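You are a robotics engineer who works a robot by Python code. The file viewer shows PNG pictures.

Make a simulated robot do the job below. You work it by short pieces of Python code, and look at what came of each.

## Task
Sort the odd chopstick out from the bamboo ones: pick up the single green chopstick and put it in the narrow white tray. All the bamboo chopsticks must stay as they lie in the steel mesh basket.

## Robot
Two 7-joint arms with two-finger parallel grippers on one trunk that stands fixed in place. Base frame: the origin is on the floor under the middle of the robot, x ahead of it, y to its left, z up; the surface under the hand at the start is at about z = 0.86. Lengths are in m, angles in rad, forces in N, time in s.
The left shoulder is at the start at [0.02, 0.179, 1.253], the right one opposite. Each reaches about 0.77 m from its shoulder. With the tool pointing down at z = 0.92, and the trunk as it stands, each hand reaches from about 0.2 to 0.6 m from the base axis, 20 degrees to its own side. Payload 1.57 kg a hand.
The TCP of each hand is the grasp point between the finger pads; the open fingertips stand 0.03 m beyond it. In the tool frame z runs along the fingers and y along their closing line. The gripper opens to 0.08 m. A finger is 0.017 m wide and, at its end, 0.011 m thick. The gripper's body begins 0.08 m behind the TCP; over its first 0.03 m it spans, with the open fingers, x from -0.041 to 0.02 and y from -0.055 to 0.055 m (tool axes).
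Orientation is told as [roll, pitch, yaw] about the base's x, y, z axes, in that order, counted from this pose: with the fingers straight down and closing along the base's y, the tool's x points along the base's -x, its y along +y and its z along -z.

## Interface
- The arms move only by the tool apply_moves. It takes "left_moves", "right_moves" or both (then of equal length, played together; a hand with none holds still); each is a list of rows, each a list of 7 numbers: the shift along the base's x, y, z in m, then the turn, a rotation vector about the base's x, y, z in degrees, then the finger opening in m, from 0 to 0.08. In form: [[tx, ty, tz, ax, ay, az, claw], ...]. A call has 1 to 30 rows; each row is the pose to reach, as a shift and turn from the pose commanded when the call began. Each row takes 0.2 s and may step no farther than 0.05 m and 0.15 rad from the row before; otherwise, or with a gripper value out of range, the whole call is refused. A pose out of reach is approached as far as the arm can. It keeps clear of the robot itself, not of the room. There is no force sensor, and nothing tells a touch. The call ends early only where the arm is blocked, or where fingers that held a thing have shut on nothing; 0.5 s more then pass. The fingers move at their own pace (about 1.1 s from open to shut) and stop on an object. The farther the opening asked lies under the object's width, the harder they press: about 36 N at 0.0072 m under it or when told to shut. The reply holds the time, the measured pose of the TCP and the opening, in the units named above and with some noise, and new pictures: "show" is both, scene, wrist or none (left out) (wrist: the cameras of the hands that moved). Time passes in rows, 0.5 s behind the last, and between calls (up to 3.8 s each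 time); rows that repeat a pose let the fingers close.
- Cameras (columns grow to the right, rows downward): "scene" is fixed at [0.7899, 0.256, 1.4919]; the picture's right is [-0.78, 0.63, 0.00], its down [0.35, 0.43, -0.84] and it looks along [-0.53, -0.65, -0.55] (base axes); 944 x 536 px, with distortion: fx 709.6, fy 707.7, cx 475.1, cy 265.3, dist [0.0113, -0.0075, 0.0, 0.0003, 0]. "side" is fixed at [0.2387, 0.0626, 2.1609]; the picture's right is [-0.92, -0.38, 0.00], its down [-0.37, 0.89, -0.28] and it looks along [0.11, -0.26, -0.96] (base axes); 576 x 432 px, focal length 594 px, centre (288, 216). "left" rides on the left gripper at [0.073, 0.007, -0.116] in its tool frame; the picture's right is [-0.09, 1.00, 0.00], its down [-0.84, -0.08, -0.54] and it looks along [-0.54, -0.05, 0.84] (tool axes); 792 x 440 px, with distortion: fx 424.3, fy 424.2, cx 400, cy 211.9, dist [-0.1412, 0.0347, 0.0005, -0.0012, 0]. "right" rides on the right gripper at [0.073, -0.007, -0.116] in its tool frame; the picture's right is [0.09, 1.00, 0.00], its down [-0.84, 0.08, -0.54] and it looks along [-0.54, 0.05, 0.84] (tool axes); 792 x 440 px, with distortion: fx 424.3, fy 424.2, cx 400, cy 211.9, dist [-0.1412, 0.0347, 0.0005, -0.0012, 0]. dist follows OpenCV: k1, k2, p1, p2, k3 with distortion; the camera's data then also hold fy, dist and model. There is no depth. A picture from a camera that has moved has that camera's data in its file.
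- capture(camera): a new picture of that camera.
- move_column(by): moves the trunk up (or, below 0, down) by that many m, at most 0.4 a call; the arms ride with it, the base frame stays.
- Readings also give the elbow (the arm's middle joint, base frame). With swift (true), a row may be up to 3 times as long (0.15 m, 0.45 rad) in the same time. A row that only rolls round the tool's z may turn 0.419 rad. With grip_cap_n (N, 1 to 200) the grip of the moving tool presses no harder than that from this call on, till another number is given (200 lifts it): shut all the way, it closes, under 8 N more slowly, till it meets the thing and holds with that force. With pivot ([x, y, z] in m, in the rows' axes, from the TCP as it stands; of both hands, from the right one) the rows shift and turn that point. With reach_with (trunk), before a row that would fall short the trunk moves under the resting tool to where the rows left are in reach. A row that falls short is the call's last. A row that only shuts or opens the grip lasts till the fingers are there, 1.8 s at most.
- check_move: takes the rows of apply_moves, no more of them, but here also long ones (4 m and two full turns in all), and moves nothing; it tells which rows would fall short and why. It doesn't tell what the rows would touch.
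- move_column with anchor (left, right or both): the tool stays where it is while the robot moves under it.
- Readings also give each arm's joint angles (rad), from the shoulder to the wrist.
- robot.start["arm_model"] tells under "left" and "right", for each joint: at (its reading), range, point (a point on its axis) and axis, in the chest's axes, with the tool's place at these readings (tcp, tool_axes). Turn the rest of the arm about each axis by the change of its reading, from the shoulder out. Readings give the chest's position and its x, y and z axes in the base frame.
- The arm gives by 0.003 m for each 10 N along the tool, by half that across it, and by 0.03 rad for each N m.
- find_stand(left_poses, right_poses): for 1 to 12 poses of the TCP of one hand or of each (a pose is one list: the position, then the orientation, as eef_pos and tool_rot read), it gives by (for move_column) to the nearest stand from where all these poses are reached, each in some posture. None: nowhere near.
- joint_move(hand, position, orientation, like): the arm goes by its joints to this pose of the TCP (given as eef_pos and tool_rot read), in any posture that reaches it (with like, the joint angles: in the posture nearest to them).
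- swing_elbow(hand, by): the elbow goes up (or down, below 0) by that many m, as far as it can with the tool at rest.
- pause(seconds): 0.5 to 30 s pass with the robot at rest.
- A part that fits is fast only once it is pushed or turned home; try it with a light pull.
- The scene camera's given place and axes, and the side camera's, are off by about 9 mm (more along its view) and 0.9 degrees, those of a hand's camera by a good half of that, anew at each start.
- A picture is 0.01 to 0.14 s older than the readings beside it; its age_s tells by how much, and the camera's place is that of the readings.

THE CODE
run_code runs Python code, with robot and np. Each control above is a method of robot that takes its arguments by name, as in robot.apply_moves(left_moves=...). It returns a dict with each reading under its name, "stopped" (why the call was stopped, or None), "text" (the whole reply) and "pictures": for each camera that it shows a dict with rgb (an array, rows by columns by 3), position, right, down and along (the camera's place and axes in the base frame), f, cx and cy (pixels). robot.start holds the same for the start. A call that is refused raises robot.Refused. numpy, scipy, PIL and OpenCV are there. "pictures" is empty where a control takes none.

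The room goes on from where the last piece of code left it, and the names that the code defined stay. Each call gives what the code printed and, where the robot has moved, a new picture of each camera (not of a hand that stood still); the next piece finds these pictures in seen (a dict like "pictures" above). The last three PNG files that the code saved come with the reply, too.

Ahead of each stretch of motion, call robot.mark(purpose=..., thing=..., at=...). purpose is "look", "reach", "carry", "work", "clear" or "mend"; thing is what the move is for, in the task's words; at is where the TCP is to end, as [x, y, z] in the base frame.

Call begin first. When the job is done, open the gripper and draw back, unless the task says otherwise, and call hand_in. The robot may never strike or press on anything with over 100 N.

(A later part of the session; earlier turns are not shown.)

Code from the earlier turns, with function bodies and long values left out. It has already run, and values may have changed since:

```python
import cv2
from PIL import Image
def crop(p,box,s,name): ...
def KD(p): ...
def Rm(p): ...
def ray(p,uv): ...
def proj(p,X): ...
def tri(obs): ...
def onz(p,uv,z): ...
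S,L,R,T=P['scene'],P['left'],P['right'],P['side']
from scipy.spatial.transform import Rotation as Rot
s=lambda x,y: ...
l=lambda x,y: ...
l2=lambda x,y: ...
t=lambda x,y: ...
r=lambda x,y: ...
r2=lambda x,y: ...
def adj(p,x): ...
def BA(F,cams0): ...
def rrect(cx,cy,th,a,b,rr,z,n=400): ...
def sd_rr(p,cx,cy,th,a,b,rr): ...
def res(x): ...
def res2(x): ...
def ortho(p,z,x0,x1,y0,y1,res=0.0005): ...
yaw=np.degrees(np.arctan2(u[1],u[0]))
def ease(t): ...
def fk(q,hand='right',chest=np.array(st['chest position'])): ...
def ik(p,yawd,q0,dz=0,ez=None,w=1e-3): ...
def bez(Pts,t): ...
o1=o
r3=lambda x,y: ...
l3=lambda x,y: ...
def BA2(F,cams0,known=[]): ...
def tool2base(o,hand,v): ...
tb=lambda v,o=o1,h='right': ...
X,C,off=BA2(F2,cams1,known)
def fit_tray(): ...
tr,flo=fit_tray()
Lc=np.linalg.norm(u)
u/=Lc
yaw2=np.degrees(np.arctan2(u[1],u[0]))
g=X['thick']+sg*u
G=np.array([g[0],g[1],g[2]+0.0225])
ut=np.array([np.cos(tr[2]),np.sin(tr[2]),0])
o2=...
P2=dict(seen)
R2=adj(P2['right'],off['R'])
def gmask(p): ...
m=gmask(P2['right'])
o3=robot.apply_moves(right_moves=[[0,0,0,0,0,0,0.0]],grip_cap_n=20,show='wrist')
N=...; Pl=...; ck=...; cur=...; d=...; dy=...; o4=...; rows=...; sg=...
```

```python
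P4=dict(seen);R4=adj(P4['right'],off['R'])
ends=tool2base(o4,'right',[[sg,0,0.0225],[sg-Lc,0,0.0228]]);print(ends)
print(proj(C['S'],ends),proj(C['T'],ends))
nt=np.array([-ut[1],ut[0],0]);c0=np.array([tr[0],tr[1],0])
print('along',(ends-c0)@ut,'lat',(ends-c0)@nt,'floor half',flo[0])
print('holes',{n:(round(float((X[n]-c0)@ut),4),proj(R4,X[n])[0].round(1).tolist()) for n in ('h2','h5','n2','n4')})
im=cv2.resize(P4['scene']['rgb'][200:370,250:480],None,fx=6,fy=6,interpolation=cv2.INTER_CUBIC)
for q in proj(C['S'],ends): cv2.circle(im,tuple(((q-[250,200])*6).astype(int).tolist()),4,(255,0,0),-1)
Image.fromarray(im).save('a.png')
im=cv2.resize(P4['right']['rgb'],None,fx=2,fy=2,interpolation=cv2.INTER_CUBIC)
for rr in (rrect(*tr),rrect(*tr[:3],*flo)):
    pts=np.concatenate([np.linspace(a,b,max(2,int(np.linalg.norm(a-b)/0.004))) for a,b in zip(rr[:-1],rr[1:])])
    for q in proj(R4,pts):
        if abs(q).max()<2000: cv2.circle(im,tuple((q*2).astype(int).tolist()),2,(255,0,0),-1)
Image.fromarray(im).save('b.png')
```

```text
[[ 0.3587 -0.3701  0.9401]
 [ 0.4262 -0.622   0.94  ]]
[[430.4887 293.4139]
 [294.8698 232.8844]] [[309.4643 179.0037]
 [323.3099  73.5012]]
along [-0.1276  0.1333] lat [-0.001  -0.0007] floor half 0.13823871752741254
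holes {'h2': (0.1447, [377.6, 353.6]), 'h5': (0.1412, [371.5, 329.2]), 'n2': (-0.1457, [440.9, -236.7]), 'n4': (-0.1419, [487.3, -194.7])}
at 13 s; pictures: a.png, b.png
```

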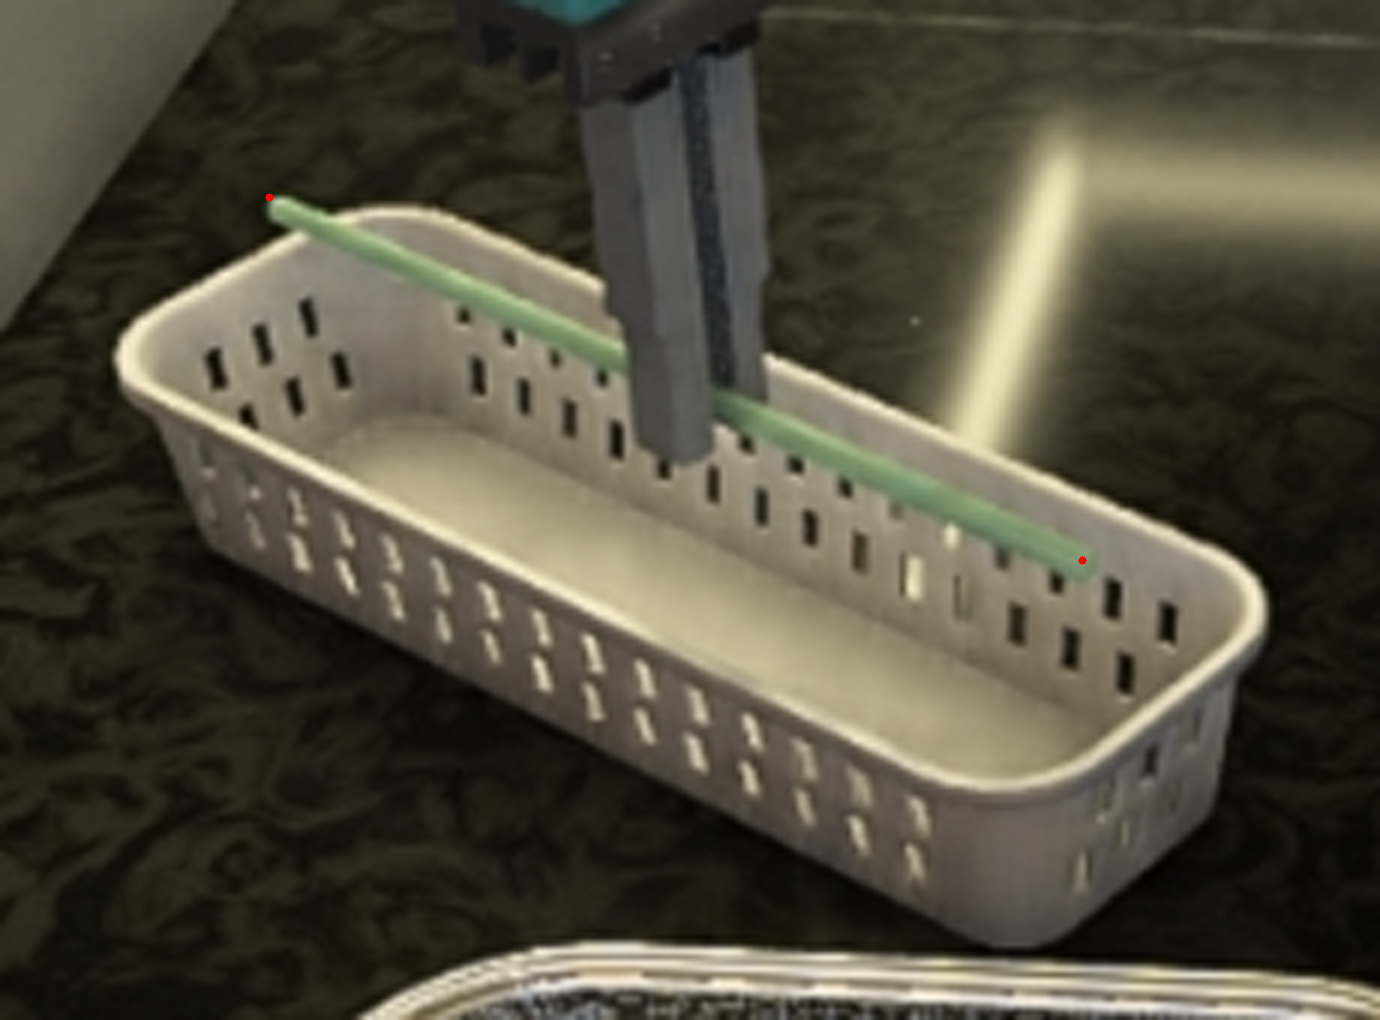

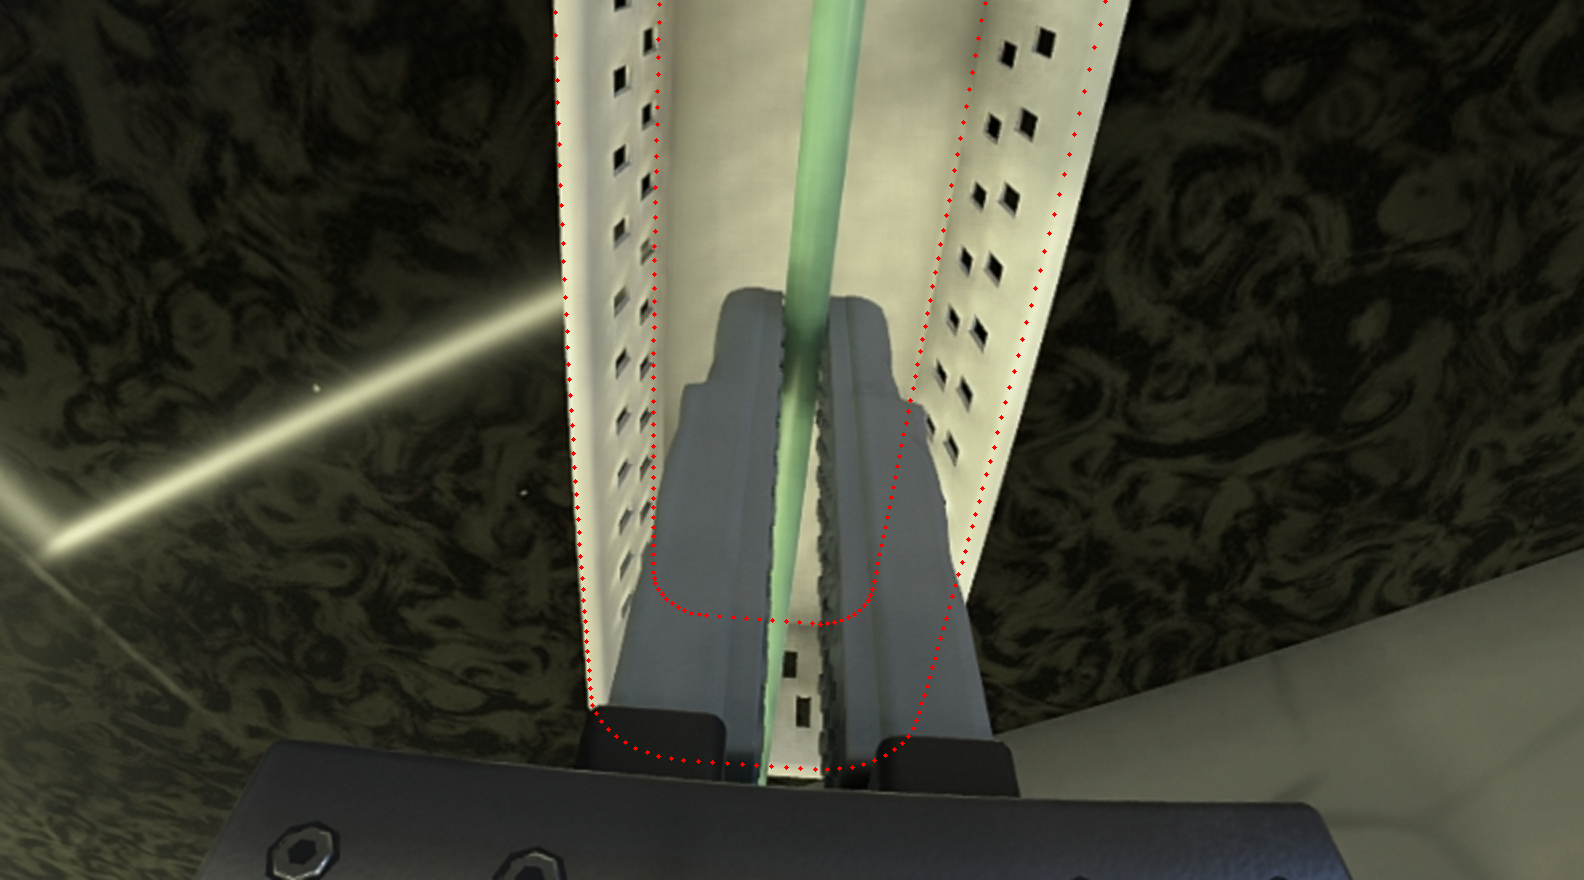

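```python
cur=np.array(o4['right_eef_pos']);tgt=cur-0.002*ut+0.0015*nt;tgt[2]=0.8925;d=tgt-cur;N=6
rows=[[*(d[:2]*ease(i/3)),d[2]*ease(i/N),0,0,0,0.0] for i in range(1,N+1)]
robot.mark(purpose='carry',thing='green chopstick',at=list(tgt))
o5=robot.apply_moves(right_moves=rows,show='both');print(o5['stopped'],o5['right_eef_pos'],o5['right_tool_rot'],o5['right_gripper_width'],tgt)
crop(o5['pictures']['scene'],(250,200,480,370),6,'a.png')
```

```text
None [0.3899, -0.4777, 0.893] [0.0, -0.001, -1.309] 0.0063 [ 0.3895 -0.4792  0.8925]
at 14 s; pictures: scene, right, side, a.png
```

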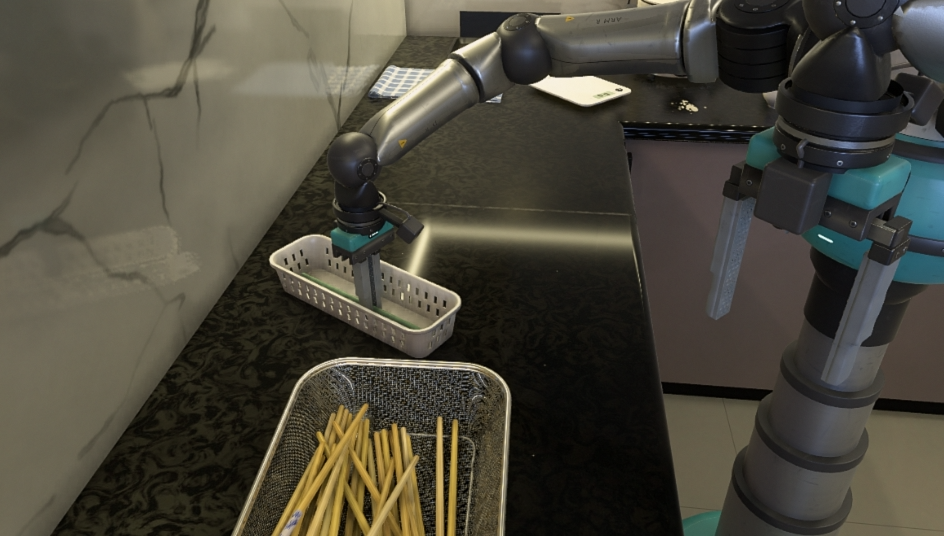

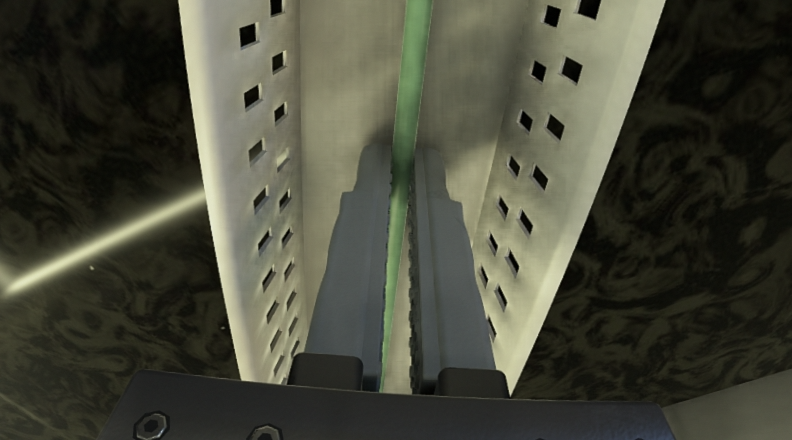

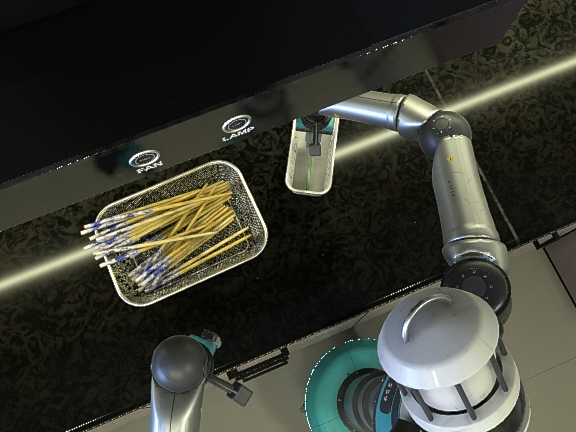

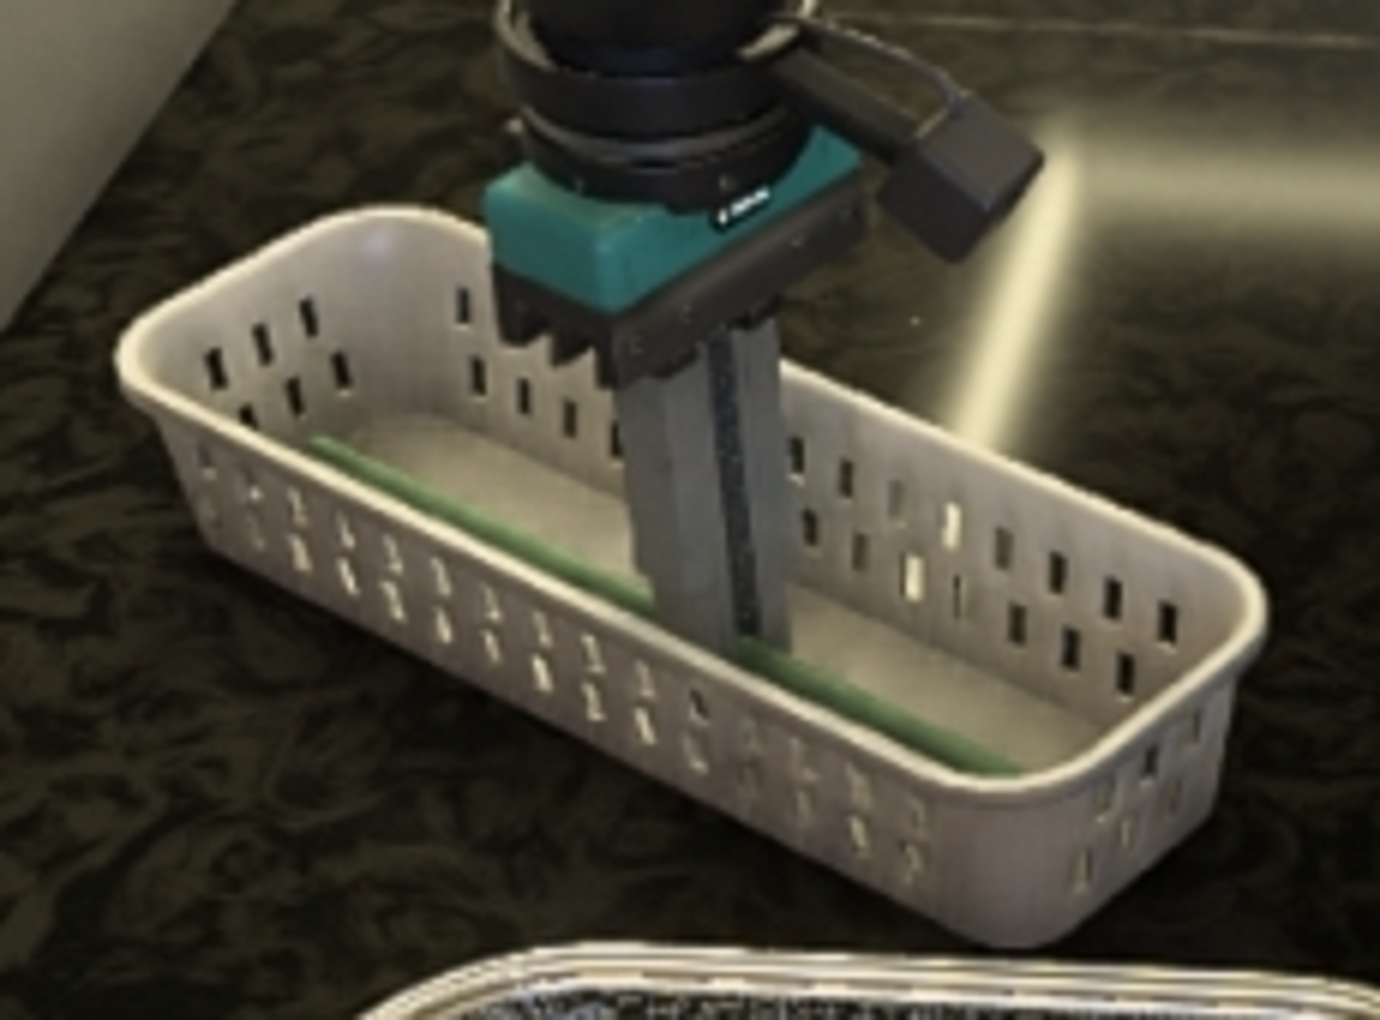

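```python
cur=np.array(o5['right_eef_pos']);d=np.array([-0.015,0.055,0.18]);N=9
rows=[[0,0,0,0,0,0,0.024]]+[[*(d[:2]*ease((i-4)/5)),d[2]*ease(i/N),0,0,0,0.024+0.056*np.clip((i-4)/4,0,1)] for i in range(1,N+1)]
ck=robot.check_move(right_moves=rows)['text'];print(ck)
if ck.startswith('every'):
    robot.mark(purpose='clear',thing='green chopstick',at=list(cur+d))
    o6=robot.apply_moves(right_moves=rows,show='both');print(o6['stopped'],o6['right_eef_pos'],o6['right_gripper_width'])
    a=S['rgb'][220:536,225:545];b=o6['pictures']['scene']['rgb'][220:536,225:545]
    Image.fromarray(cv2.resize(np.hstack([a,b,cv2.absdiff(a,b)]),None,fx=2,fy=2,interpolation=cv2.INTER_CUBIC)).save('a.png')
```

```text
every row is in reach
None [0.3753, -0.4235, 1.072] 0.0796
at 17 s; pictures: scene, right, side, a.png
```

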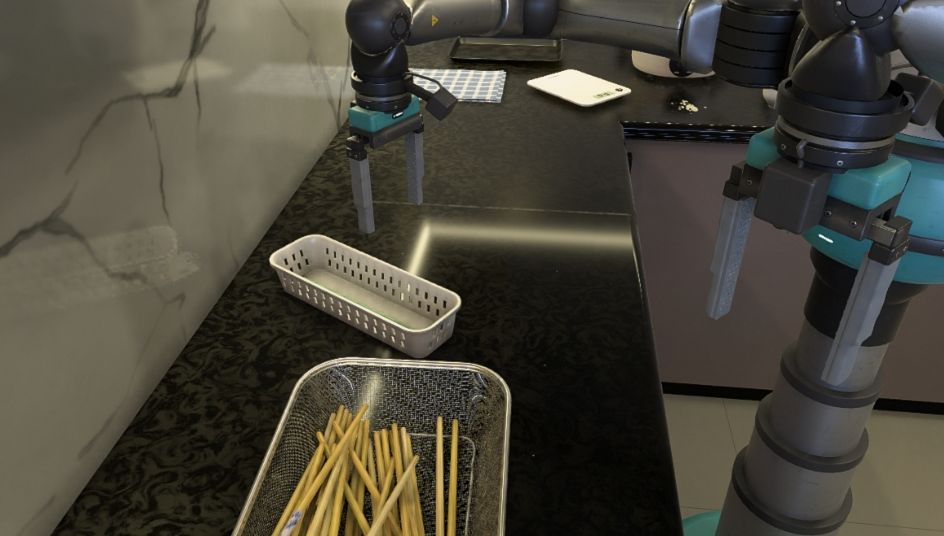

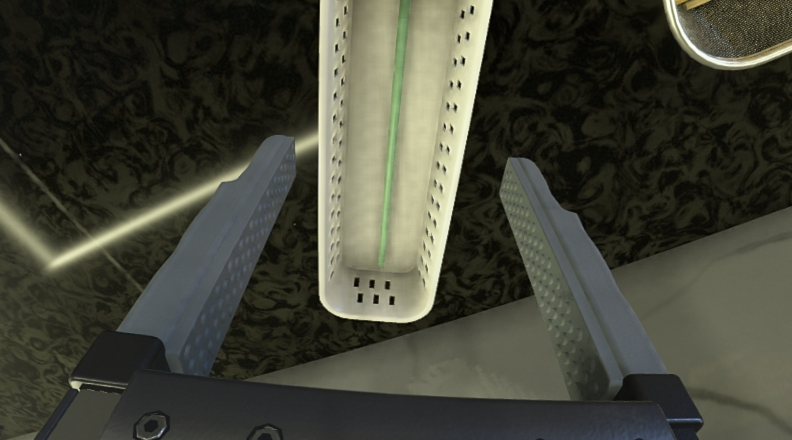

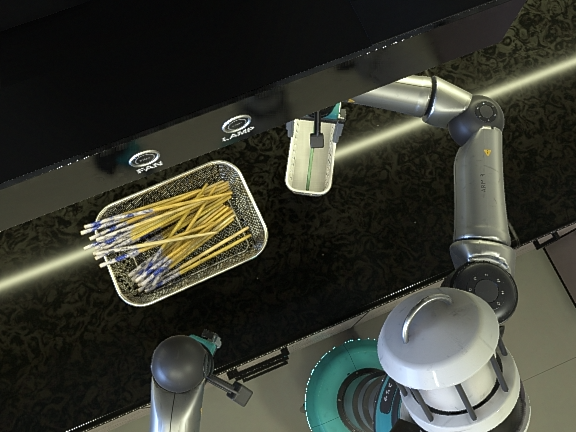

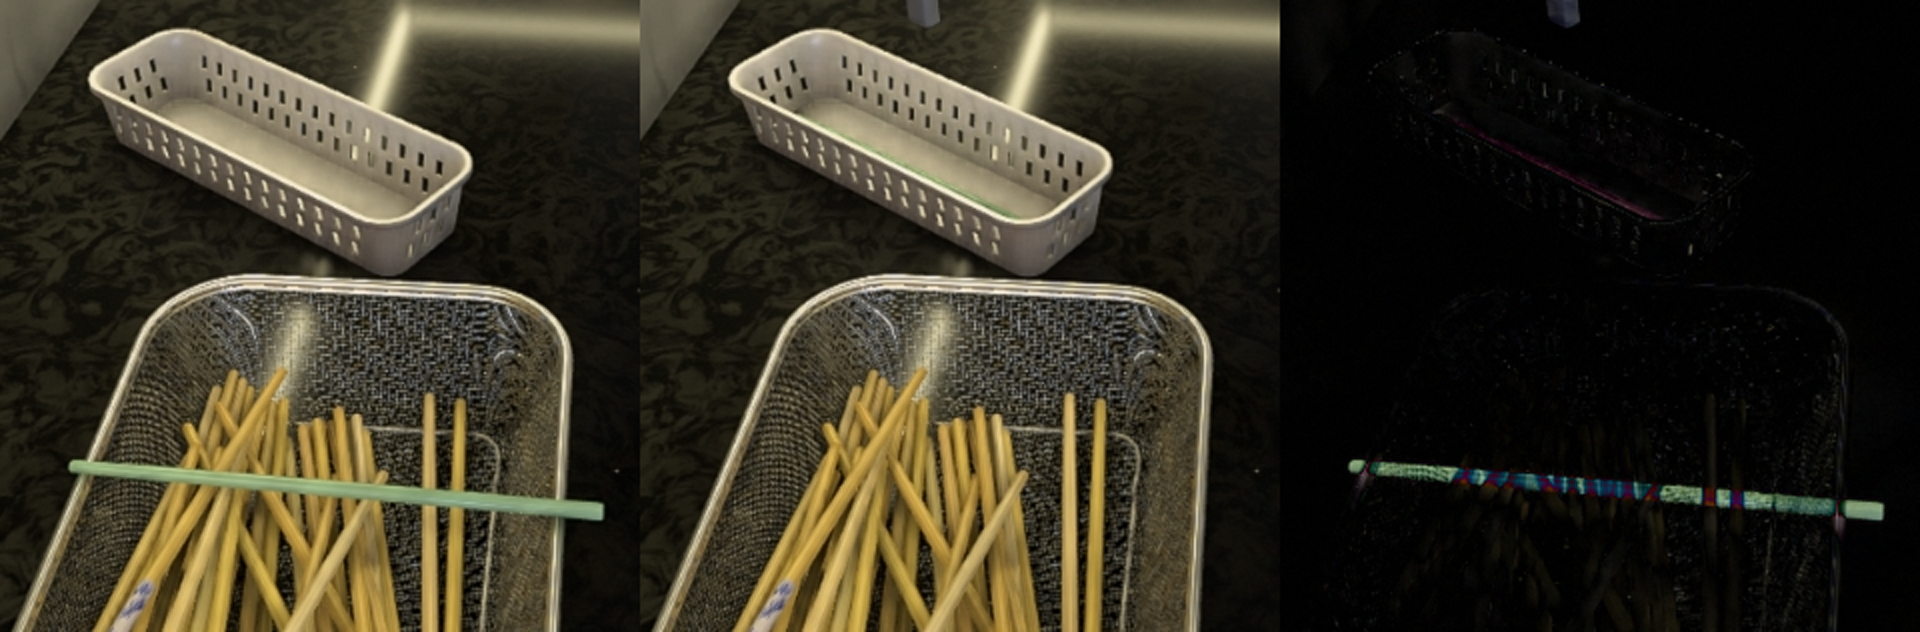

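Request:
hand_in()

```text
Handed in.
```

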